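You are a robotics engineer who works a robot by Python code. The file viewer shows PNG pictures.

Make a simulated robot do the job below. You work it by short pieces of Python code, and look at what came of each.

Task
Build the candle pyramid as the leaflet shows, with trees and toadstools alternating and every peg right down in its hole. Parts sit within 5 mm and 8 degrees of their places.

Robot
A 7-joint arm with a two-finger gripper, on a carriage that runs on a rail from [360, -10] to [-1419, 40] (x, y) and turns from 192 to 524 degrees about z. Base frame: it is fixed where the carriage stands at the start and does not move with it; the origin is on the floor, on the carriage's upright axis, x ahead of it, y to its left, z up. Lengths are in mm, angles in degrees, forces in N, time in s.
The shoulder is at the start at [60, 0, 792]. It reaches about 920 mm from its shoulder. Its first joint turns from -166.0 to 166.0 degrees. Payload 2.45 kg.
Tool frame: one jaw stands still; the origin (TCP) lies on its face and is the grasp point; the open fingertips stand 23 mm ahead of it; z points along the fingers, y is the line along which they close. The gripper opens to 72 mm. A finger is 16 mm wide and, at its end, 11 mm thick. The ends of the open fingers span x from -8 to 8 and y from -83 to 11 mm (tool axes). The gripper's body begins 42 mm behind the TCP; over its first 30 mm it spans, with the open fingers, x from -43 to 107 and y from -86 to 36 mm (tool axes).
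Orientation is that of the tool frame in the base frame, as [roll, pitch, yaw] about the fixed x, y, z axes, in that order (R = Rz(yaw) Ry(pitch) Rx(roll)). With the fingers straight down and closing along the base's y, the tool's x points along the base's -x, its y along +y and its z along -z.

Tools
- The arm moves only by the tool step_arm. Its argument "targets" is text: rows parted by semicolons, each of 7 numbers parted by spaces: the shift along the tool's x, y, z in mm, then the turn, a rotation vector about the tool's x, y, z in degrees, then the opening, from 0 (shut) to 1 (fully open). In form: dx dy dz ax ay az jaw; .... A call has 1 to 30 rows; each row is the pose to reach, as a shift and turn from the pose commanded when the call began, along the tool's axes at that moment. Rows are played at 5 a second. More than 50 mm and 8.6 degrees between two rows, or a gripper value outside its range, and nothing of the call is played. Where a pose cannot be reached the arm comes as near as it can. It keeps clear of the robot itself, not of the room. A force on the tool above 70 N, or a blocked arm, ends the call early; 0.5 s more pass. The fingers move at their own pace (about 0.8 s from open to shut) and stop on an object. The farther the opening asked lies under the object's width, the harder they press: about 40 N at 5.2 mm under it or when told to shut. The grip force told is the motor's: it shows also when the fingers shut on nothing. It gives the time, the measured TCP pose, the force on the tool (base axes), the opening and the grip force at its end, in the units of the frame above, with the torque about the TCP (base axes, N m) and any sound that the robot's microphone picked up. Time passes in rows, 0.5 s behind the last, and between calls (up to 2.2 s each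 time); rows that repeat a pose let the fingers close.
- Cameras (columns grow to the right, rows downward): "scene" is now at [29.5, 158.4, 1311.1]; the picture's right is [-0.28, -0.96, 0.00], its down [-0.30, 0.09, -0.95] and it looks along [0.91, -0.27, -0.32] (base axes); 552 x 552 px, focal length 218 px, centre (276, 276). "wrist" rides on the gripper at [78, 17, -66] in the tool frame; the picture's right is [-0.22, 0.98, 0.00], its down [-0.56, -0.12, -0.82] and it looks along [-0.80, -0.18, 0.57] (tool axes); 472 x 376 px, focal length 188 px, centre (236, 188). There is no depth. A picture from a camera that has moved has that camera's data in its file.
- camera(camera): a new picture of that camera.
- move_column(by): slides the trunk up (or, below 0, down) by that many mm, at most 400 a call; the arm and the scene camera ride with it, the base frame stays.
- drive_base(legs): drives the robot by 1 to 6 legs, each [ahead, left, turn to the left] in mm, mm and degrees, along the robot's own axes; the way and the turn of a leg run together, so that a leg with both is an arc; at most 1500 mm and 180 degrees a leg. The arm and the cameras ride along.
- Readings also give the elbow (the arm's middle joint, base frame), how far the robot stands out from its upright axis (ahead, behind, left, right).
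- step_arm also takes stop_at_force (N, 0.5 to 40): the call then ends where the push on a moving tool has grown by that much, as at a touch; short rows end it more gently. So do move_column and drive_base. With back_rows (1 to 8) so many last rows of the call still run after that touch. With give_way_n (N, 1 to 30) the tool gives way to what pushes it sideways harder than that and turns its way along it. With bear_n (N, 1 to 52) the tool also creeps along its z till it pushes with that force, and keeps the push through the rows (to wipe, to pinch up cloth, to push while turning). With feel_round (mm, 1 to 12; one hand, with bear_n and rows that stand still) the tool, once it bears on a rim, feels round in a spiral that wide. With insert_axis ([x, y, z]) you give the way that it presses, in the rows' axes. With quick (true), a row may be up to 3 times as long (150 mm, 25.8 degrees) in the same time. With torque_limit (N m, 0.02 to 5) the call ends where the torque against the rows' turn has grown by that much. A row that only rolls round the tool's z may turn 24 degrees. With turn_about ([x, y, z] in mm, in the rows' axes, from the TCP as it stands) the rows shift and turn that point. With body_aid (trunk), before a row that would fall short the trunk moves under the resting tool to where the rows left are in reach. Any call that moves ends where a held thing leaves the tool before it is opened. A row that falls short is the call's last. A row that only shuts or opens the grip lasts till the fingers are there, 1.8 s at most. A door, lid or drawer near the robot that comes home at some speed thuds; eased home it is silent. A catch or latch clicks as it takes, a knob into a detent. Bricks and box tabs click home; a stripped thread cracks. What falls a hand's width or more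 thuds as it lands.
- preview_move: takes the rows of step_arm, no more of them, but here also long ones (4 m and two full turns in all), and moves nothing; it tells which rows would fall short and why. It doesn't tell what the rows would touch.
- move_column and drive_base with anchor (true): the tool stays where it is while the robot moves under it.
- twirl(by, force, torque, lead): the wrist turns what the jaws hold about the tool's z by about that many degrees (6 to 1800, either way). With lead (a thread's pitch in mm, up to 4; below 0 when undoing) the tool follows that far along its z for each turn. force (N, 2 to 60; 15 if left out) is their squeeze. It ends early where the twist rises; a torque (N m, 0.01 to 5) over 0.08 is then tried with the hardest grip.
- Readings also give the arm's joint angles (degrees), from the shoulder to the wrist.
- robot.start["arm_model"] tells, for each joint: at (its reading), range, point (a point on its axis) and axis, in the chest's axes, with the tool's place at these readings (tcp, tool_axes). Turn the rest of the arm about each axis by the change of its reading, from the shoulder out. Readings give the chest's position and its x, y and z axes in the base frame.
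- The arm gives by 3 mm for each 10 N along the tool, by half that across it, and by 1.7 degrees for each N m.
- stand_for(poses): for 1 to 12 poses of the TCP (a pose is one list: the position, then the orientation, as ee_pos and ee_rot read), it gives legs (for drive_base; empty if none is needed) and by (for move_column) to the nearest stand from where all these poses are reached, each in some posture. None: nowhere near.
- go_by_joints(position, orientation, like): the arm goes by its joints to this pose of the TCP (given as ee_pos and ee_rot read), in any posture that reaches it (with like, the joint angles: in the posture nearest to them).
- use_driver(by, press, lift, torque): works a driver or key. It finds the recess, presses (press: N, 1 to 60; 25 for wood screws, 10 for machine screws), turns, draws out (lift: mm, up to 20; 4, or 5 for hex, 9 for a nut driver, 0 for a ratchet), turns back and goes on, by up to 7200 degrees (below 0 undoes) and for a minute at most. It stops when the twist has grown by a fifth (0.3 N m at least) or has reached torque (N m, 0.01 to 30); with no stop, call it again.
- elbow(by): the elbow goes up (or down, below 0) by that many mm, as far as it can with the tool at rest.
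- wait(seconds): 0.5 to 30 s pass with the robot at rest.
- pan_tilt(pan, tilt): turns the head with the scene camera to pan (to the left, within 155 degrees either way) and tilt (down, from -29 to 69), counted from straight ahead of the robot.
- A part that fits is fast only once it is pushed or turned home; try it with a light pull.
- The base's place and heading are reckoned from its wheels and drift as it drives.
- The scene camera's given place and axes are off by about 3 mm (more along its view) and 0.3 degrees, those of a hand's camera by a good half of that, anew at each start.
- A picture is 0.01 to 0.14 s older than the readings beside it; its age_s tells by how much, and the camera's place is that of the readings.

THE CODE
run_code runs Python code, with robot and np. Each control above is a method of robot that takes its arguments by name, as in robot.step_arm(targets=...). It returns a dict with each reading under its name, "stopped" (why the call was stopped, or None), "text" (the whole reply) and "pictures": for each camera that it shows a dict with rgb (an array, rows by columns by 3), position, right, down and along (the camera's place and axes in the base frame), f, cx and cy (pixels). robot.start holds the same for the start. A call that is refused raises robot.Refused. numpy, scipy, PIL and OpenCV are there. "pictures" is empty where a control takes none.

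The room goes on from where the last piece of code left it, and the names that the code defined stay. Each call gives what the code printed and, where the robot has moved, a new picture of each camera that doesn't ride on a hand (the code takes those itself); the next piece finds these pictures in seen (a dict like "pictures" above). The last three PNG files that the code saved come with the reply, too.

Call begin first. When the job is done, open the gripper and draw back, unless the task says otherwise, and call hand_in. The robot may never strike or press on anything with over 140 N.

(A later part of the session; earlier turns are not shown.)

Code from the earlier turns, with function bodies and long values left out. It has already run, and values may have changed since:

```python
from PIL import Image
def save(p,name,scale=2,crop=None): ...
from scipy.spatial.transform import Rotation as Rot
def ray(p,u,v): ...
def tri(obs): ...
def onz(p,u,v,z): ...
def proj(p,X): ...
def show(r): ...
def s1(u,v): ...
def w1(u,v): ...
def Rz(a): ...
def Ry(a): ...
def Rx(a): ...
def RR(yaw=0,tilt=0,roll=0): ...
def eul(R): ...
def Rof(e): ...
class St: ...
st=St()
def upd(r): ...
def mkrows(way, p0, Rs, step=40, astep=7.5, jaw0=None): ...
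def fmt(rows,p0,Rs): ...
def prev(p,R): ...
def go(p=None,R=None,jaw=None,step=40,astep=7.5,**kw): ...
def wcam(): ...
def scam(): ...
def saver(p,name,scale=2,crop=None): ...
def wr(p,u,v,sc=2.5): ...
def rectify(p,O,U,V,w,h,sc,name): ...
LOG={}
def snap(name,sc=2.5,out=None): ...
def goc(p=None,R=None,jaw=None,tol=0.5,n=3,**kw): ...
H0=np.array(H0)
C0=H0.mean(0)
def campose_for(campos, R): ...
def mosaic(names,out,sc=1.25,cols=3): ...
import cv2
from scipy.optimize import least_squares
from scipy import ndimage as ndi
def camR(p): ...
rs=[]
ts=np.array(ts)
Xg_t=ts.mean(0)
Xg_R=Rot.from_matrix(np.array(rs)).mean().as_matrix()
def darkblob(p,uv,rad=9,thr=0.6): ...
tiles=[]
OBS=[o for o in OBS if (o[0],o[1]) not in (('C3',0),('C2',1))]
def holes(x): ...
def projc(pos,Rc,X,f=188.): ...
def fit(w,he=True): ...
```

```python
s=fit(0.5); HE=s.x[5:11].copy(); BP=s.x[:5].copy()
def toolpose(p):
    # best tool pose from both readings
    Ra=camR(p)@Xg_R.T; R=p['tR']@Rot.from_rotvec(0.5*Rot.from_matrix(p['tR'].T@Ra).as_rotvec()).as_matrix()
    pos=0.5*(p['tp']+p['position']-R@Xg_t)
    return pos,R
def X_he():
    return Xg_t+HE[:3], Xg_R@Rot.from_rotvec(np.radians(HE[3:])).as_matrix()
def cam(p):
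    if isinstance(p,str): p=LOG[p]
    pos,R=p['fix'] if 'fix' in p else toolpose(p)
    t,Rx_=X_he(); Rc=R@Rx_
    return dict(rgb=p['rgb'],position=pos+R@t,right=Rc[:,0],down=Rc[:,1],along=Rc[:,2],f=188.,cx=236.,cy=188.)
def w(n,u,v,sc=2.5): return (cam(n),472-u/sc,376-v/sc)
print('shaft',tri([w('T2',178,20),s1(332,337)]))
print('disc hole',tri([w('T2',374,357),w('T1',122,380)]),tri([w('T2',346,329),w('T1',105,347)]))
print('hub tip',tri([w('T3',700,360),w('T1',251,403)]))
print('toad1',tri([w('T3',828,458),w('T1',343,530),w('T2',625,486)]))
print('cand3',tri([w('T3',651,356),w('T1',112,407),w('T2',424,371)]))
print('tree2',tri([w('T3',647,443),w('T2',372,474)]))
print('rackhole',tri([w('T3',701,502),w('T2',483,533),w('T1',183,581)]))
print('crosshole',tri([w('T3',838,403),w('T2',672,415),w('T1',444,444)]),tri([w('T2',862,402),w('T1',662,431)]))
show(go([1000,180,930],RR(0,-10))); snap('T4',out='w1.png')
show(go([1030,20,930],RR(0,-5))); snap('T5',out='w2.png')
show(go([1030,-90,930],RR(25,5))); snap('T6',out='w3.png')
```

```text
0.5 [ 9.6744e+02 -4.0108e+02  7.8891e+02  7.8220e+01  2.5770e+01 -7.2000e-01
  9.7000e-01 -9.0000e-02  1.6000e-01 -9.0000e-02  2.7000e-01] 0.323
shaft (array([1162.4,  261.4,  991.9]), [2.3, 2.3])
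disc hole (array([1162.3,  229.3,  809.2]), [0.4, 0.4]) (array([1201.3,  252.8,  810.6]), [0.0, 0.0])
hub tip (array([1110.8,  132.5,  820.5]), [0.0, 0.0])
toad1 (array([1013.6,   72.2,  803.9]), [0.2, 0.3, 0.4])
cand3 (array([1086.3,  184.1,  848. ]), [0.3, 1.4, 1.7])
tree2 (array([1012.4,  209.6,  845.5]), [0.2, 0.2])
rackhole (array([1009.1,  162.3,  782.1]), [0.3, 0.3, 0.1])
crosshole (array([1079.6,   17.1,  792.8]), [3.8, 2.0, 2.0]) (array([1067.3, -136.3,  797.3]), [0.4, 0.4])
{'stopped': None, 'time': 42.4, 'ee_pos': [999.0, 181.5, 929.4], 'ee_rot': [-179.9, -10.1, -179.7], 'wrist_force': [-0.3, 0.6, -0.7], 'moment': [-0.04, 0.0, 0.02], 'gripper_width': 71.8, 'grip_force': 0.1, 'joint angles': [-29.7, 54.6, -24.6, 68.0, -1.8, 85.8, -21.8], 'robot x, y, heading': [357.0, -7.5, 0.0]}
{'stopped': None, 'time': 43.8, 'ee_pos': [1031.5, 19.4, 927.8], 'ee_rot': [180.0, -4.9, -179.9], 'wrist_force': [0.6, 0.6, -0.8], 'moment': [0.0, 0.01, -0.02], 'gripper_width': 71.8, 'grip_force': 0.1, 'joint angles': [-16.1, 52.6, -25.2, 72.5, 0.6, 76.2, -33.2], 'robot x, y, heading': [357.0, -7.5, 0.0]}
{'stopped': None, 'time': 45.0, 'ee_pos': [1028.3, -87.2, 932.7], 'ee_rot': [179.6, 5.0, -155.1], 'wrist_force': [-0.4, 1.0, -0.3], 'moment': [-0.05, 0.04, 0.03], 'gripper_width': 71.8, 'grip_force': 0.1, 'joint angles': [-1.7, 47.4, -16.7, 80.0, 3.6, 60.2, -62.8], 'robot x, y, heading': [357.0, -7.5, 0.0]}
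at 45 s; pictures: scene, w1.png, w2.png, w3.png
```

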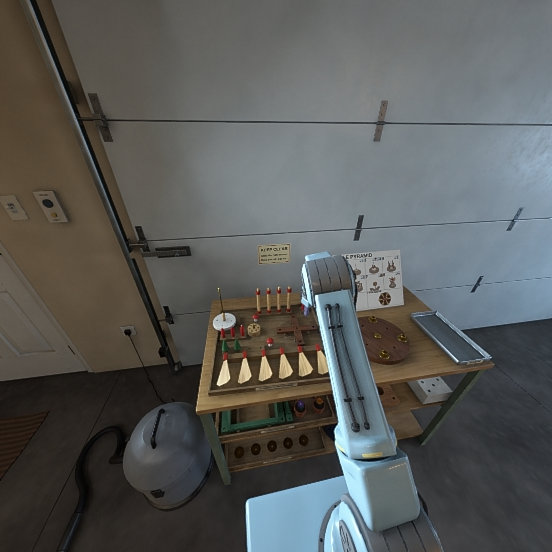

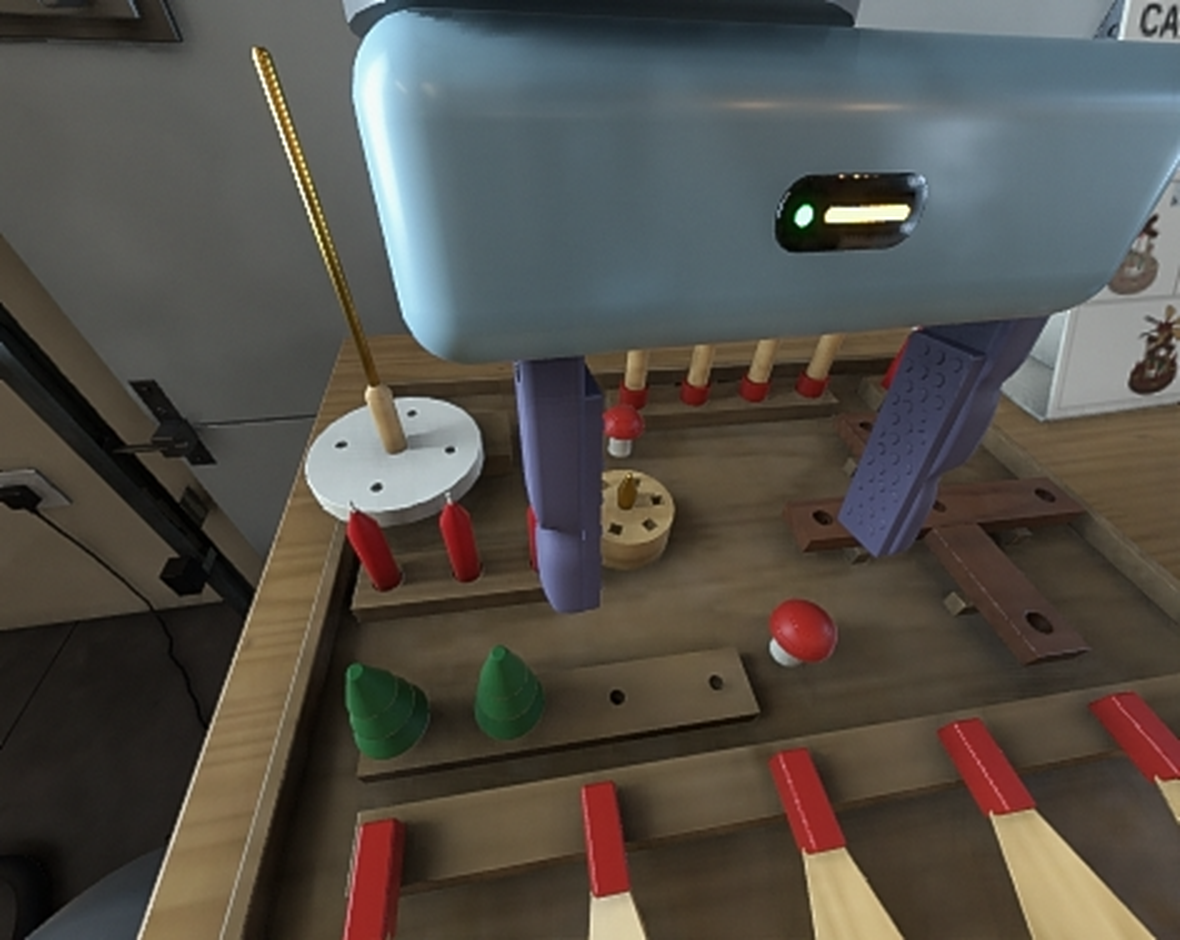

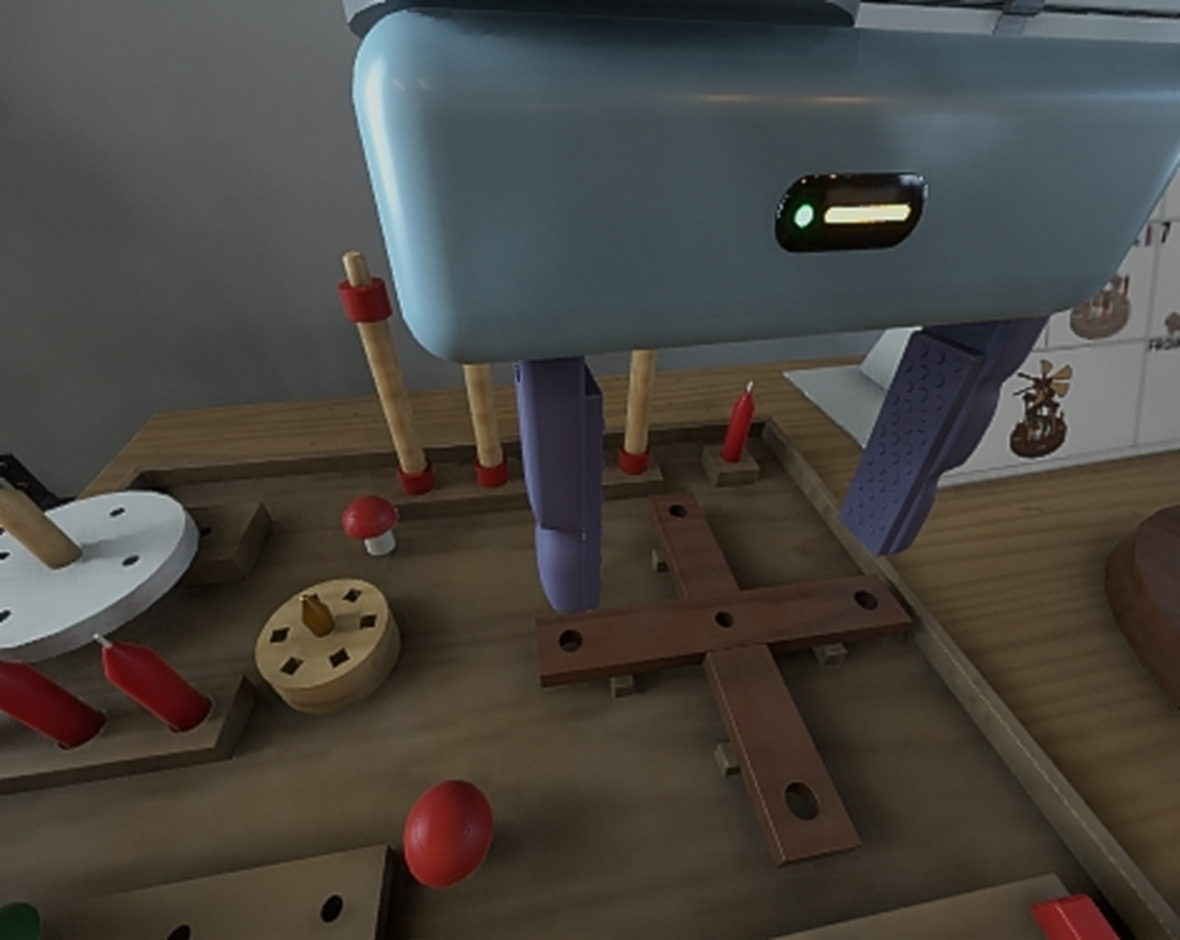

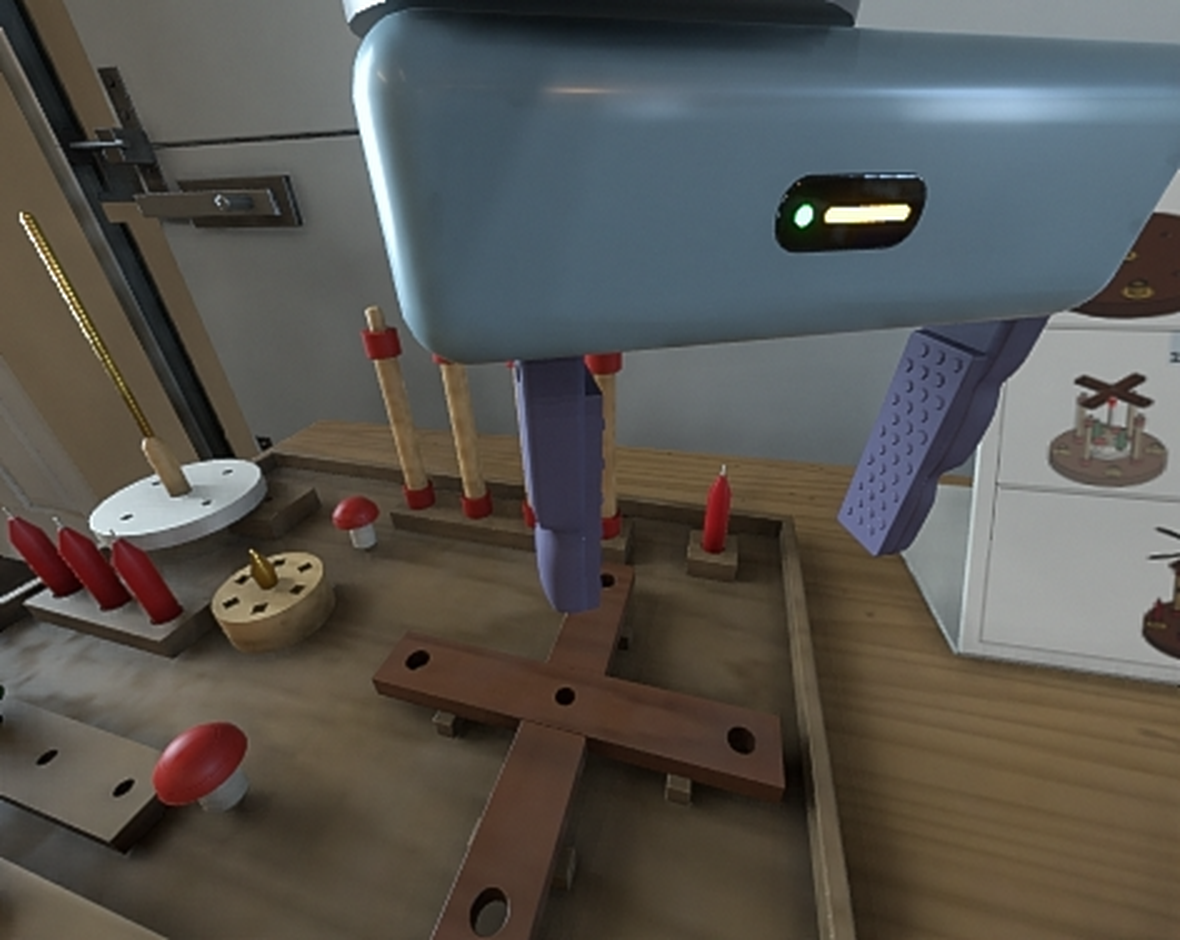

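```python
def T(name,*obs):
    x=tri([w(*o) for o in obs]); print(name,x); return x[0]
T('shaft top',('T4',259,48),('T2',178,20),('T6',25,213))
T('sleeve top',('T4',377,389),('T6',150,440),('T2',305,302))
T('sleeve bot',('T4',394,445),('T6',178,488),('T5',65,556))
T('dh back',('T4',412,413),('T5',117,512),('T6',228,472))
T('dh right',('T4',449,450),('T5',130,560),('T6',199,501))
T('dh front',('T4',376,487),('T2',308,384),('T6',126,516))
T('dh left',('T4',341,444),('T2',282,352))
T('pillar1 top',('T5',353,257),('T6',373,310),('T1',270,141))
T('pillar1 collar top',('T5',361,288),('T6',379,335))
T('pillar1 bot',('T5',418,486),('T6',421,500),('T4',633,400))
T('pillar2 bot',('T5',492,478),('T6',478,510),('T4',696,396))
T('pillar4 bot',('T5',633,466),('T4',811,388))
T('candle4 tip',('T5',750,383),('T6',723,466))
T('candle4 bot',('T5',731,456),('T6',713,547))
T('candle3 tip',('T5',99,637),('T6',108,533),('T3',651,357))
T('candle2 tip',('T4',448,496),('T6',56,520),('T2',354,382))
T('candle1 tip',('T4',351,504),('T6',5,508),('T2',278,382))
T('toad2 cap',('T5',370,517),('T6',355,513),('T4',623,422))
T('toad2 foot',('T5',381,549),('T6',363,543),('T4',620,451))
T('toad1 cap',('T5',448,832),('T6',200,764),('T4',803,630))
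T('hub tip',('T5',306,596),('T6',253,551),('T4',628,474))
T('cross c',('T5',723,619),('T6',565,695),('T4',939,506))
T('cross l',('T5',569,640),('T6',417,659),('T4',821,517))
T('cross r',('T5',865,599),('T6',740,739),('T4',1044,494))
T('cross f',('T5',801,800),('T6',489,910),('T4',1038,622))
T('cross b',('T5',677,511),('T4',866,427))
T('tree1',('T4',354,668),('T2',270,484))
T('tree2',('T4',499,651),('T2',373,476),('T3',647,446))
T('rack h4',('T4',716,682),('T5',331,908),('T6',123,787))
AM=robot.start['arm_model']
PTS=np.array(AM['point']);AX=np.array(AM['axis']);AX/=np.linalg.norm(AX,axis=1)[:,None];Q0=np.array(AM['at']);RNG=np.array(AM['range'])
def fk(q,chest,full=False):
    R=np.eye(3);t=np.zeros(3);pts=[]
    for i in range(7):
        pts.append(R@PTS[i]+t+chest)
        Ri=Rot.from_rotvec(AX[i]*np.radians(q[i]-Q0[i])).as_matrix()
        t=t+R@(PTS[i]-Ri@PTS[i]);R=R@Ri
    p=R@np.array(AM['tcp'])+t+chest;Rt=R@np.array(AM['tool_axes']).T
    return (p,Rt,pts) if full else (p,Rt)
for k in ('T4','T5','T6','C3'):
    print(fk(LOG[k]['q'],np.array(st.r['chest position']))[0].round(1),LOG[k]['tp'])
print(st.r['text'])
```

```text
shaft top (array([1171.9,  263.7,  992.6]), [0.7, 0.7, 0.4])
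sleeve top (array([1170.2,  262.8,  852.6]), [0.7, 0.3, 0.6])
sleeve bot (array([1171.9,  264.5,  810. ]), [0.8, 1.6, 1.5])
dh back (array([1205.4,  256.5,  806.9]), [0.2, 0.4, 0.2])
dh right (array([1160.8,  231.2,  810.5]), [0.9, 2.0, 1.5])
dh front (array([1138.8,  272.6,  808.2]), [0.4, 0.3, 0.3])
dh left (array([1180.4,  297.1,  807.9]), [0.4, 0.4])
pillar1 top (array([1219.8,   95.5,  933.5]), [0.7, 0.2, 0.7])
pillar1 collar top (array([1221.3,   97. ,  917.6]), [0.1, 0.1])
pillar1 bot (array([1218.4,   95.8,  788.2]), [1.8, 1.2, 0.7])
pillar2 bot (array([1214. ,   45.6,  789. ]), [1.7, 0.9, 1.0])
pillar4 bot (array([1204.5,  -50.7,  791.9]), [1.2, 1.2])
candle4 tip (array([1207.5, -128.7,  847.1]), [0.3, 0.3])
candle4 bot (array([1207.6, -129.2,  784.3]), [0.3, 0.3])
candle3 tip (array([1084.4,  184.6,  848.1]), [0.5, 0.6, 0.2])
candle2 tip (array([1087.1,  225.8,  847.5]), [0.8, 1.0, 1.5])
candle1 tip (array([1089.5,  266.7,  849.2]), [1.2, 0.7, 1.0])
toad2 cap (array([1174.2,  117.1,  805.1]), [0.4, 0.2, 0.2])
toad2 foot (array([1172.5,  117.5,  779.6]), [0.7, 0.3, 0.4])
toad1 cap (array([1013.7,   72.6,  802.5]), [0.4, 0.4, 0.3])
hub tip (array([1110.7,  132.7,  821.2]), [0.5, 0.3, 0.2])
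cross c (array([1075.1,  -60.2,  794.1]), [1.1, 0.6, 0.8])
cross l (array([1080.5,   18.1,  793.7]), [0.4, 0.2, 0.2])
cross r (array([1070.7, -137.9,  793.7]), [0.3, 0.3, 0.3])
cross f (array([997.6, -55.4, 792.9]), [0.3, 0.1, 0.2])
cross b (array([1152.4,  -64. ,  793.5]), [0.2, 0.2])
tree1 (array([1017.5,  259.4,  842. ]), [0.3, 0.3])
tree2 (array([1012.4,  209.7,  843.7]), [0.5, 0.4, 0.8])
rack h4 (array([1006. ,  115.1,  782.5]), [0.1, 0.2, 0.1])
[998.3 184.8 929. ] [999.  181.5 929.4]
[1030.6   23.7  927.7] [1031.5   19.4  927.8]
[1029.   -84.7  932.3] [1028.3  -87.2  932.7]
[ 966.5 -496.5  877.6] [ 963.5 -499.3  876.8]
time: 45.0
ee_pos: [1028.3, -87.2, 932.7]
ee_rot: [179.6, 5.0, -155.1]
wrist_force: [-0.4, 1.0, -0.3]
moment: [-0.05, 0.04, 0.03]
gripper_width: 71.8
grip_force: 0.1
joint angles: [-1.7, 47.4, -16.7, 80.0, 3.6, 60.2, -62.8]
elbow: [739.8, -10.1, 1270.1]
joints allow a turn about the tool's z of: [320.0, -150.0]
trunk travel left (down, up): [-505.0, 85.0]
robot x, y, heading: [357.0, -7.5, 0.0]
stands out: [722.0, 1990.0, 225.0, 218.0]
chest position: [357.0, -9.4, 1022.1]
chest axes: [[1.0, -0.0042, -0.0001], [0.0042, 1.0, -0.0004], [0.0001, 0.0004, 1.0]]
head pan, tilt: [-10.0, 32.0]
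at 45 s; pictures: none, as the robot has not moved
```

```python
def skew(v): return np.array([[0,-v[2],v[1]],[v[2],0,-v[0]],[-v[1],v[0],0]])
def rv(R): return Rot.from_matrix(R).as_rotvec()
def ex(v): return Rot.from_rotvec(v).as_matrix()
SP,SA=1.0,np.radians(0.15)
def kreset():
    st.cp=st.p.copy();st.cR=st.R.copy();st.P=np.diag([SP**2]*3+[SA**2]*3)
def kmeas(p,R,sp=None,sa=None):
    sp=sp or SP;sa=sa or SA
    z=np.r_[p-st.cp,rv(R@st.cR.T)];N=np.diag([sp**2]*3+[sa**2]*3)
    K=st.P@np.linalg.inv(st.P+N);x=K@z;st.P=(np.eye(6)-K)@st.P
    st.cp=st.cp+x[:3];st.cR=ex(x[3:])@st.cR
    return z
def kmove(p,R):
    F=np.eye(6);F[:3,3:]=-skew(p-st.cp)
    st.P=F@st.P@F.T+np.diag([0.05**2]*3+[np.radians(0.005)**2]*3);st.cp=np.array(p,float);st.cR=R
kreset(); HIST=[]
def play(rows,meas=True,**kw):
    r=upd(robot.step_arm(targets=fmt(rows,st.cp,st.cR),**kw))
    p,R,j=rows[-1]; st.jaw=j
    dev=np.linalg.norm(st.p-p)
    if r['stopped'] or dev>8 or 'bear_n' in kw or 'give_way_n' in kw:
        if r['stopped']: print('STOPPED:',r['stopped'])
        elif dev>8: print('DEV',(st.p-p).round(1))
        kreset()
    else:
        kmove(p,R)
        if meas: st.z=kmeas(st.p,st.R)
    return r
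def go(p=None,R=None,jaw=None,step=40,astep=7.0,hold=0,**kw):
    p=st.cp.copy() if p is None else np.array(p,float)
    if R is None:R=st.cR
    j=st.jaw if jaw is None else jaw
    while True:
        rows=mkrows([(p,R,j)],st.cp,st.cR,step,astep)
        last=len(rows)<=22
        rows=rows[:22]+([rows[-1]]*hold if last else [])
        r=play(rows,**kw)
        if last or r['stopped'] or np.linalg.norm(st.p-rows[-1][0])>8: break
    return r
def prev(p,R):
    return robot.preview_move(targets=fmt([(np.array(p,float),R,st.jaw)],st.cp,st.cR))['text']
def snap(name,sc=2.5,out=None):
    p=wcam(); p['tp']=st.p.copy(); p['tR']=st.R.copy(); p['q']=st.q.copy(); p['cp']=st.cp.copy();p['cR']=st.cR.copy(); LOG[name]=p
    if out: saver(p,out,sc)
    return p
go([960,-200,950],RR(0,0)); go([880,-420,900],RR(-20,0))
rng=np.random.default_rng(1)
for i in range(14):
    yw=[-20,-20,-20,-35,-50,-35,-10,10,30,10,-20,-30,-30,-30][i]; tl=[0,0,0,10,20,25,25,10,0,-15,-15,15,15,15][i]
    R=RR(yw,tl)
    # aim so that the plate's centre lies left of the fixed finger
    d=R@Xg_R@np.array([0.36,-0.18,1.0]); d/=np.linalg.norm(d)
    cp_=BP[:3]-d*(150/-d[2]); t=campose_for(cp_,R)+rng.normal(0,3,3)
    t[2]=max(t[2],870)
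    go(t,R); p=snap('D%d'%i)
    print(i,t.round(0),st.z[:3].round(1),np.degrees(st.z[3:]).round(2),(p['position']-st.cR@Xg_t-st.cp).round(1))
mosaic(['D%d'%i for i in range(12)],'m.png',0.75,4)
```

```text
0 [ 869. -424.  873.] [-1.7  0.  -0.9] [-0.19  0.07 -0.2 ] [-0.9  0.7 -0.4]
1 [ 864. -424.  873.] [-2.2  0.5 -1. ] [-0.19  0.07 -0.2 ] [ 0.1  0.8 -2.1]
2 [ 866. -425.  873.] [ 0.9 -1.9 -0.3] [-0.34  0.23 -0.2 ] [-0.6  0.7  0.1]
3 [ 811. -374.  888.] [-0.5 -2.3  2.4] [-0.03 -0.22  0.02] [0.4 0.6 0.9]
4 [ 730. -259.  901.] [ 0.3 -2.3  2.4] [-0.03 -0.27 -0.03] [ 0.4 -1.8  1.4]
DEV [56.4  8.6 -2.1]
5 [ 606. -278.  910.] [ 0.3 -2.3  2.4] [-0.03 -0.27 -0.03] [ 0.8 -1.1 -0.2]
6 [ 584. -444.  911.] [-1.2 -0.8  1.1] [ 0.25 -0.15 -0.07] [-0.2 -0.6 -0.1]
7 [ 836. -489.  889.] [ 1.3 -3.4 -1.6] [ 0.21 -0.06  0.03] [-0.  -3.  -1.9]
8 [ 915. -499.  871.] [ 2.3 -2.4  0.1] [-0.01  0.22 -0.1 ] [ 2.  -0.5 -1.7]
9 [ 938. -456.  870.] [0.7 1.2 1.3] [-0.06 -0.21  0.13] [-0.   0.3 -0.4]
10 [ 922. -438.  870.] [ 0.3 -0.8 -1. ] [ 0.06 -0.13  0.07] [ 1.5 -0.2 -0.1]
11 [ 769. -369.  896.] [ 0.6 -0.1  0.8] [ 0.03 -0.13 -0.07] [2.1 2.2 0.1]
12 [ 761. -376.  895.] [ 2.2  1.2 -0.1] [ 0.08 -0.05  0.03] [ 2.   1.  -0.1]
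13 [ 763. -375.  892.] [ 0.7 -0.4  0.6] [-0.  0. -0.] [0.8 0.  0.2]
at 63 s; pictures: scene, m.png
```

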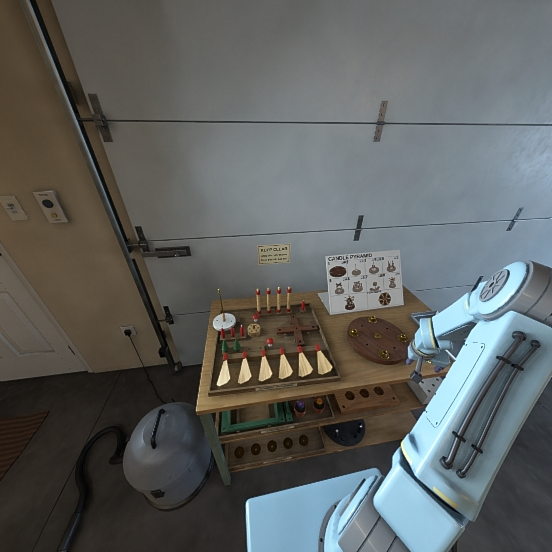

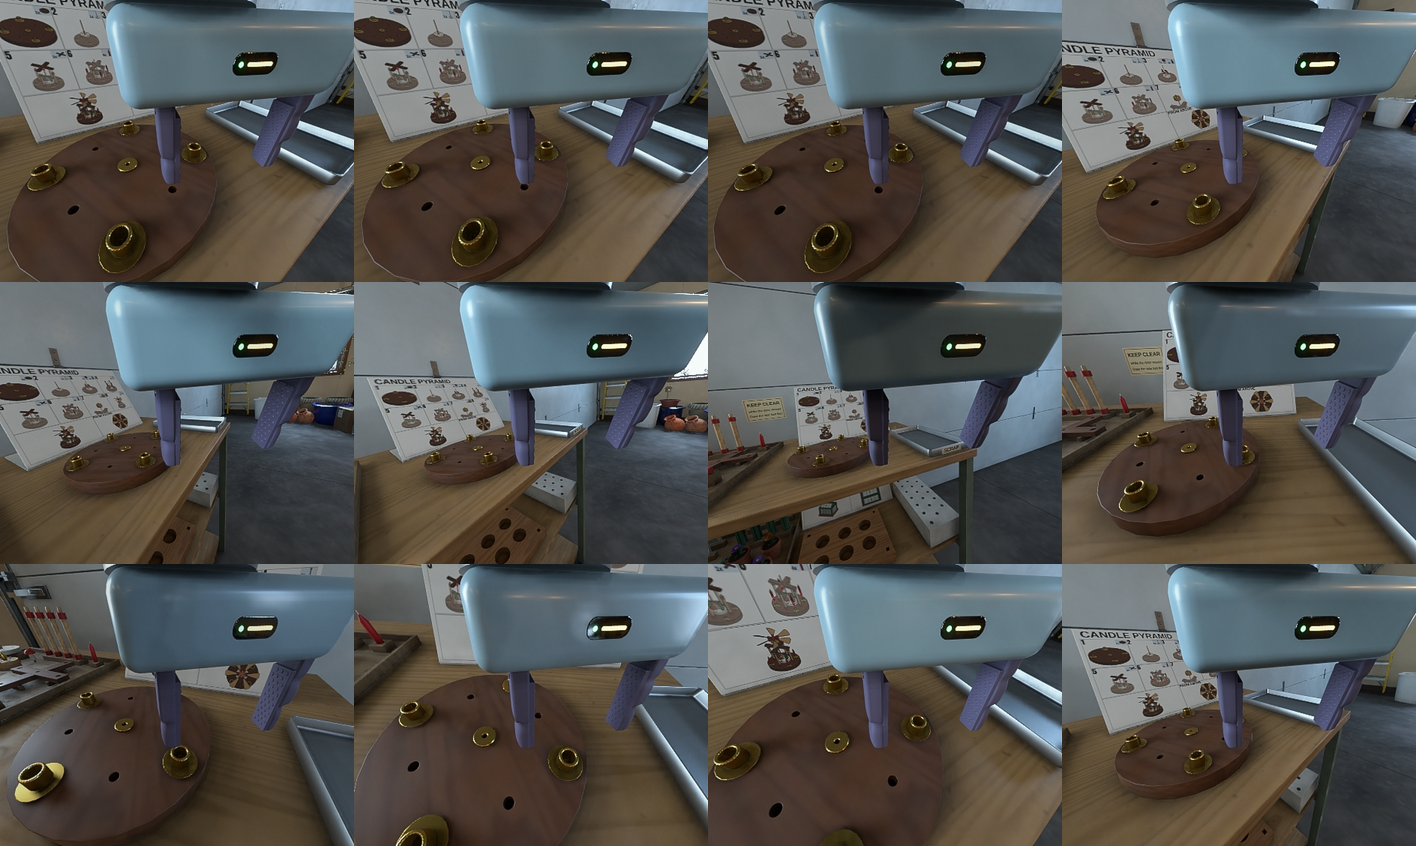

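```python
def holeobs(k,H,rad=9):
    c=cam(k);out=[]
    for j,X in enumerate(H):
        uv=proj(c,X); b=darkblob(LOG[k],uv,rad)
        if b is None or np.linalg.norm(b[0]-uv)>3 or b[1]<8: continue
        # expected area
        d=np.array(X)-c['position'];z=d@c['along'];A=np.pi*4.5**2*abs(d[2])*188**2/z**3
        if not 0.65<b[1]/A<1.35: continue
        out.append((k,j,b[0],b[1]/A))
    return out
O2=[]
for k in [k for k in LOG if k[0] in 'BCD']: O2+=holeobs(k,holes(BP),10)
O2=[o for o in O2 if (o[0],o[1]) not in (('C2',1),('D0',2),('D1',2),('D2',2))]
print(len(O2),np.median([o[3] for o in O2]))
keys=sorted(set(o[0] for o in O2))
TP={k:toolpose(LOG[k]) for k in keys}
def res(x):
    H=holes(x[:5]);t=Xg_t+x[5:8];Rx_=Xg_R@ex(np.radians(x[8:11]));out=[]
    P={}
    for i,k in enumerate(keys):
        d=x[11+6*i:17+6*i];P[k]=(TP[k][0]+d[:3],ex(np.radians(d[3:]))@TP[k][1]);out+=list(d[:3]/0.46)+list(d[3:]/0.07)
    for k,j,uv,_ in O2:
        pos,R=P[k];out+=list((projc(pos+R@t,R@Rx_,H[j])-uv)/0.2)
    return np.array(out+list(x[5:8]/1.5)+list(x[8:11]/0.2))
s=least_squares(res,np.r_[BP,HE,np.zeros(6*len(keys))])
cov=np.linalg.inv(s.jac.T@s.jac)
np.set_printoptions(suppress=True,linewidth=160)
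print(s.x[:11].round(2),np.sqrt(np.diag(cov))[:11].round(2),np.mean(s.fun**2))
BP=s.x[:5].copy();HE=s.x[5:11].copy()
for i,k in enumerate(keys):
    if k[0]=='D':
        pos=TP[k][0]+s.x[11+6*i:14+6*i];print(k,(pos-LOG[k]['cp']).round(1),(pos-LOG[k]['tp']).round(1))
# overlay of the finger model
p=LOG['D0'];t,Rx_=X_he()
im=Image.fromarray(np.asarray(p['rgb']).astype(np.uint8)).resize((472*6,376*6),Image.BICUBIC)
from PIL import ImageDraw
dr=ImageDraw.Draw(im)
def line(a,b,c):
    u=projc(t,Rx_,np.array([a,b],float))*6; dr.line([tuple(u[0]),tuple(u[1])],fill=c)
for y in (0,-71.8):
    line([8,y,23],[8,y,-30],'red');line([-8,y,23],[-8,y,-30],'yellow');line([8,y,23],[-8,y,23],'lime')
line([8,0,23],[8,11,23],'cyan');line([8,11,23],[8,11,-30],'cyan')
im.crop((40*6,110*6,280*6,260*6)).rotate(180).save('m.png')
```

```text
39 1.2980930321722262
[ 967.62 -401.36  789.     77.78   25.72   -2.24    1.13    0.12    0.26   -0.24    0.22] [0.27 0.33 0.67 0.21 0.12 0.57 0.48 0.8  0.08 0.09 0.09] 0.2834295617583932
D1 [-0.7 -0.1 -1.3] [ 0.9 -0.4 -0.4]
D11 [0.6 0.8 1. ] [0.1 0.9 0.3]
D12 [1.9 0.4 0.1] [-0.1 -0.7  0.2]
D13 [ 0.8 -0.   0. ] [ 0.2  0.4 -0.5]
D2 [ 0.1 -0.5  0.1] [-0.7  1.1  0.5]
D3 [ 0.1 -1.   1.7] [ 0.5  1.  -0.4]
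D4 [ 0.2 -2.   1.7] [-0.  -0.1 -0.3]
D5 [ 0.3 -0.8 -0.2] [ 0.3 -0.8 -0.2]
D7 [ 0.4 -2.  -1.4] [-0.6  0.2 -0.5]
D9 [0.4 0.4 0.4] [-0.1 -0.5 -0.5]
at 63 s; pictures: m.png
```

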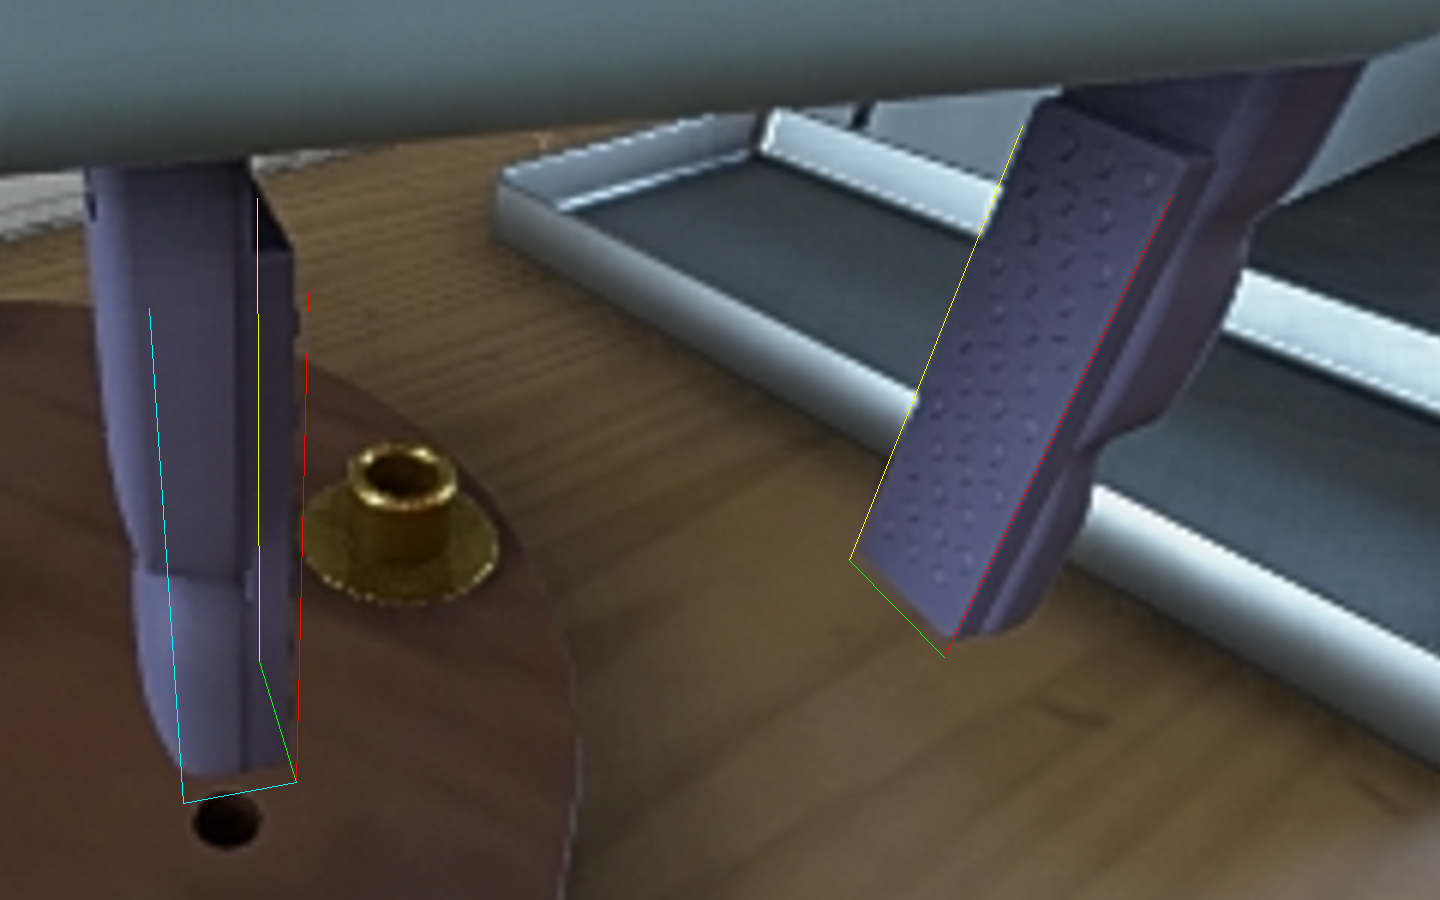

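```python
def holeobs(k,H,rad=9,r0=5.1):
    c=cam(k);out=[]
    for j,X in enumerate(H):
        uv=proj(c,X); b=darkblob(LOG[k],uv,rad)
        if b is None or np.linalg.norm(b[0]-uv)>3 or b[1]<8: continue
        d=np.array(X)-c['position'];z=d@c['along'];A=np.pi*r0**2*abs(d[2])*188**2/z**3
        if not 0.75<b[1]/A<1.3: continue
        out.append((k,j,b[0],b[1]/A))
    return out
O2=[]
for k in [k for k in LOG if k[0] in 'BCD']: O2+=holeobs(k,holes(BP),11)
O2=[o for o in O2 if (o[0],o[1]) not in (('C2',1),('D0',2),('D1',2),('D2',2))]
print(len(O2),np.median([o[3] for o in O2]))
keys=sorted(set(o[0] for o in O2))
TP={k:toolpose(LOG[k]) for k in keys}
s=least_squares(res,np.r_[BP,HE,np.zeros(6*len(keys))])
cov=np.linalg.inv(s.jac.T@s.jac)
print(s.x[:11].round(2),np.sqrt(np.diag(cov))[:11].round(2),np.mean(s.fun**2),np.sqrt(np.mean(s.fun[6*len(keys):-6]**2))*0.2)
BP=s.x[:5].copy();HE=s.x[5:11].copy();print(X_he()[0])
def top(k,c,z,half=60,sc=6,name=None):
    return rectify(cam(k),[c[0]+half,c[1]+half,z],[0,-1,0],[-1,0,0],2*half,2*half,sc,name)
ims=[top(k,BP,BP[2]+3,20,10) for k in ('C0','C2','C3','D9')]
Image.fromarray(np.hstack(ims)).save('m.png')
top('D9',BP,BP[2],140,4,'m2.png');
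```

```text
66 1.0295712922479048
[ 967.56 -401.1   788.54   78.08   25.74   -1.37    1.38    0.14    0.22   -0.23    0.21] [0.2  0.22 0.58 0.2  0.1  0.5  0.38 0.72 0.05 0.08 0.08] 0.16892049108744817 0.06346181663253105
[ 75.443237    18.594124   -66.88435402]
at 63 s; pictures: m.png, m2.png
```

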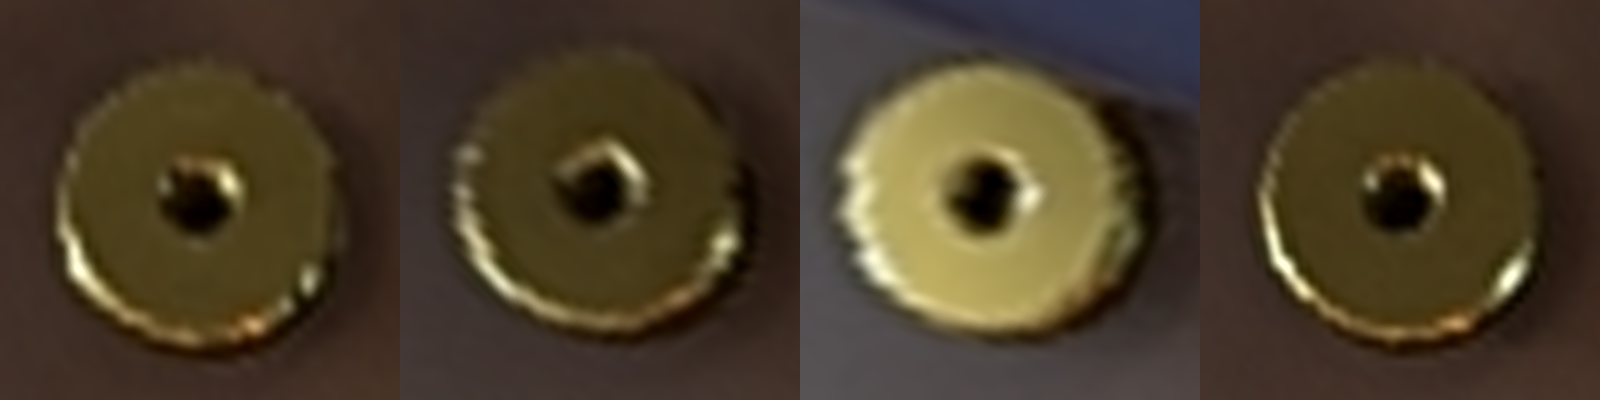

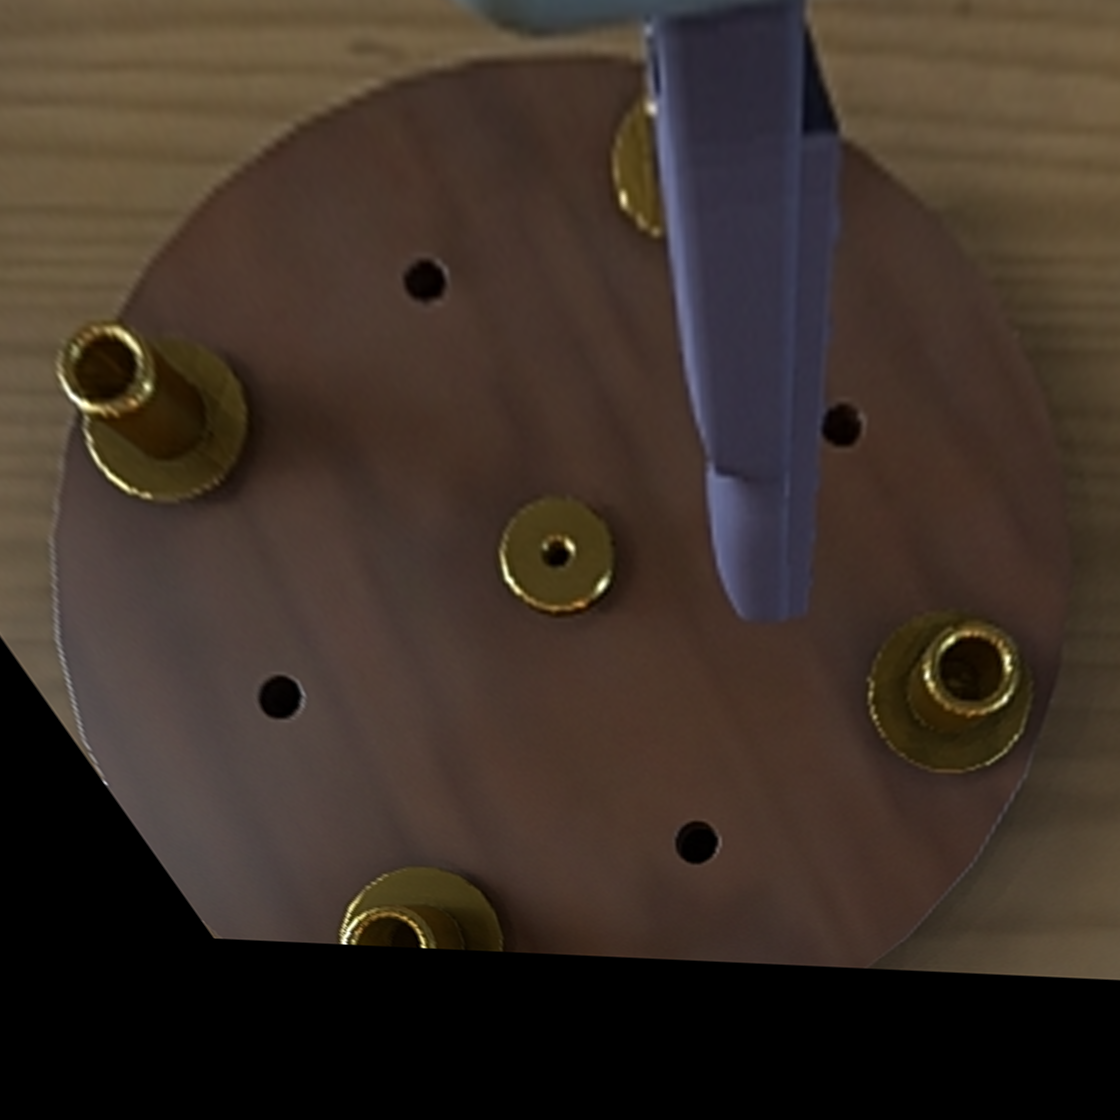

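```python
print(st.q)
go([850,-250,1000],RR(0,15))
print(st.q,st.r['elbow'])
r=upd(robot.elbow(by=150));print(st.q,st.r['elbow'],st.p-st.cp);kreset()
for t,R in [([1080,250,940],RR(10,10)),([1172,263,970],RR(20,35)),([1172,263,1030],RR(20,35)),([1172,263,970],RR(20,45))]:
    print(t,prev(t,R))
```

```text
[ 61.9  36.8  18.6 115.2 -27.8  19.   -1.8]
[ 60.1  28.1  37.8 112.3 -28.7  37.7 -22.7] [544.6, -187.6, 1365.1]
[ 55.5  26.6  31.2 112.2 -21.8  36.8 -28.4] [553.2, -171.8, 1371.1] [-1.95604671  1.20833312 -3.20008627]
[1080, 250, 940] every row is in reach
[1172, 263, 970] every row is in reach
[1172, 263, 1030] every row is in reach
[1172, 263, 970] every row is in reach
at 65 s; pictures: scene
```

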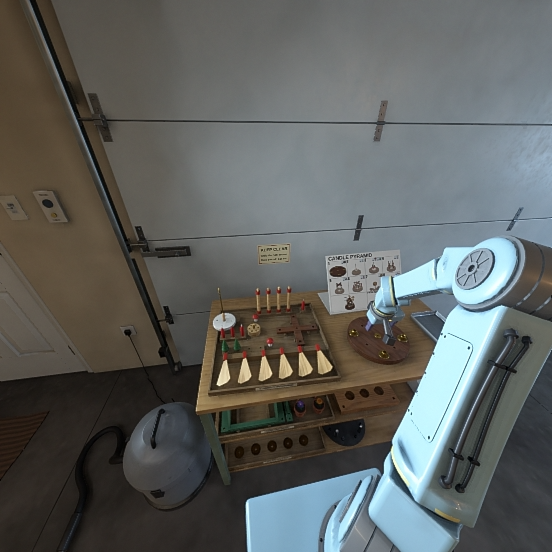

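```python
def boxpts(x0,x1,y0,y1,z0,z1,h):
    xs=np.linspace(x0,x1,int((x1-x0)/h)+2);ys=np.linspace(y0,y1,int((y1-y0)/h)+2);zs=np.linspace(z0,z1,int((z1-z0)/h)+2)
    G=np.stack(np.meshgrid(xs,ys,zs,indexing='ij'),-1)
    m=np.ones(G.shape[:3],bool);m[1:-1,1:-1,1:-1]=False
    return G[m]
def cylpts(r,z0,z1,h):
    a=np.linspace(0,2*np.pi,int(2*np.pi*r/h)+1);zs=np.linspace(z0,z1,int((z1-z0)/h)+2)
    return np.array([[r*np.cos(t),r*np.sin(t),z] for t in a for z in zs])
GF=np.vstack([boxpts(-8,8,0,11,5,23,2.5),boxpts(-8,8,0,15,-42,5,3)])
GB=boxpts(-43,43,-86,36,-90,-42,4); GC=np.vstack([boxpts(60,95,-5,42,-100,-44,5),boxpts(95,109,-5,42,-100,-54,5)])
GW=np.vstack([cylpts(50,-125,-72,5),cylpts(72,-250,-125,7)])
def gparts(wd): return {'fix':GF,'mov':GF*[1,-1,1]-[0,wd,0],'body':GB,'cam':GC,'wrist':GW}
OB={}
def cyl(n,x,y,r,z0,z1): OB[n]=('c',x,y,r,z0,z1)
def box(n,x,y,hx,hy,z0,z1,a=0): OB[n]=('b',x,y,hx,hy,z0,z1,a)
def sdf(o,P):
    if o[0]=='c':
        a=np.hypot(P[:,0]-o[1],P[:,1]-o[2])-o[3];b=np.maximum(o[4]-P[:,2],P[:,2]-o[5])
        return np.where((a<0)&(b<0),np.maximum(a,b),np.hypot(np.maximum(a,0),np.maximum(b,0)))
    if o[0]=='b':
        Q=(P-[o[1],o[2],(o[5]+o[6])/2])@Rz(o[7]);d=np.abs(Q)-[o[3],o[4],(o[6]-o[5])/2]
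        return np.linalg.norm(np.maximum(d,0),axis=1)+np.minimum(d.max(1),0)
TA=-3.5
box('bench',1050,-300,300,700,700,760); box('tray',1030,75,215,235,760,772,TA)
box('rimR',1015,-165,215,4,760,793,TA);box('rimL',1043,310,215,4,760,793,TA);box('rimB',1243,62,4,240,760,793,TA);box('rimF',815,85,4,240,760,793,TA)
box('bladesrack',890,85,80,225,760,822,TA)
cyl('base',BP[0],BP[1],126,760,BP[2])
CUP=np.array([BP[:3]+103*np.array([np.cos(np.radians(BP[4]+45-90*j)),np.sin(np.radians(BP[4]+45-90*j)),0]) for j in range(4)]);print(CUP.round(1),holes(BP).round(1))
for j in range(4): cyl('cup%d'%j,CUP[j,0],CUP[j,1],12,BP[2],808)
for i,z in enumerate(range(760,1030,30)): box('leaf%d'%i,1175+(z-760)*0.5+60,-462,60,205,z,z+30)
cyl('shaft',1171.9,263.7,3,800,993);cyl('sleeve',1171.9,263.7,7,800,853);cyl('disc',1171.9,263.7,52,795,809)
for j,(x,y) in enumerate([(1219.8,95.5),(1216,46.5),(1212,-2),(1208,-51)]): cyl('pil%d'%j,x,y,10,780,934)
for j,(x,y) in enumerate([(1089.5,266.7),(1087.1,225.8),(1084.4,184.6),(1207.5,-128.7)]): cyl('can%d'%j,x,y,7,780,849)
cyl('tree0',1017.5,259.4,14,780,844);cyl('tree1',1012.4,209.7,14,780,844);cyl('toad0',1013.7,72.6,14,770,812);cyl('toad1',1174,117.1,14,770,812)
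cyl('hub',1110.7,132.7,26,770,800);cyl('hubtip',1110.7,132.7,5,770,822)
box('crossA',1075,-60,95,13,783,794,TA);box('crossB',1075,-60,13,95,783,794,TA)
def clear(p,R,wd=None,skip=(),n=3):
    wd=st.jaw*71.8 if wd is None else wd
    out=[]
    for gn,G in gparts(wd).items():
        P=G@R.T+np.array(p,float)
        for on,o in OB.items():
            if on in skip: continue
            out.append((round(float(sdf(o,P).min()),1),gn,on))
    out.sort();return out[:n]
def pathclear(p,R,wd=None,skip=()):
    return min(clear(a,b,wd,skip,1)[0] for a,b,_ in mkrows([(p,R,0)],st.cp,st.cR,15,5))
def sgo(p,R=None,margin=12,skip=(),**kw):
    R=st.cR if R is None else R
    c=pathclear(p,R,None,skip)
    if c[0]<margin: raise Exception('clearance %s'%(c,))
    pv=prev(p,R)
    if 'every row' not in pv: raise Exception(pv)
    return go(p,R,**kw)
sgo([950,150,1000],RR(10,10))
sgo([1095,215,930],RR(15,0)); snap('U1',out='w1.png')
sgo([1060,230,1000],RR(15,10))
sgo([1105,300,950],RR(-15,15)); snap('U2',out='w2.png')
sgo([1060,230,1000],RR(15,10))
sgo([1130,190,1000],RR(50,10)); snap('U3',out='w3.png');print(st.q)
```

```text
[[1001.5 -303.9  788.5]
 [1064.8 -435.1  788.5]
 [ 933.6 -498.3  788.5]
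 [ 870.3 -367.1  788.5]] [[1037.9 -367.2  788.5]
 [1001.5 -471.4  788.5]
 [ 897.2 -435.   788.5]
 [ 933.7 -330.8  788.5]]
[-10.5  68.7  24.8  22.3 -48.5  98.9 -61.6]
at 75 s; pictures: scene, w1.png, w2.png, w3.png
```

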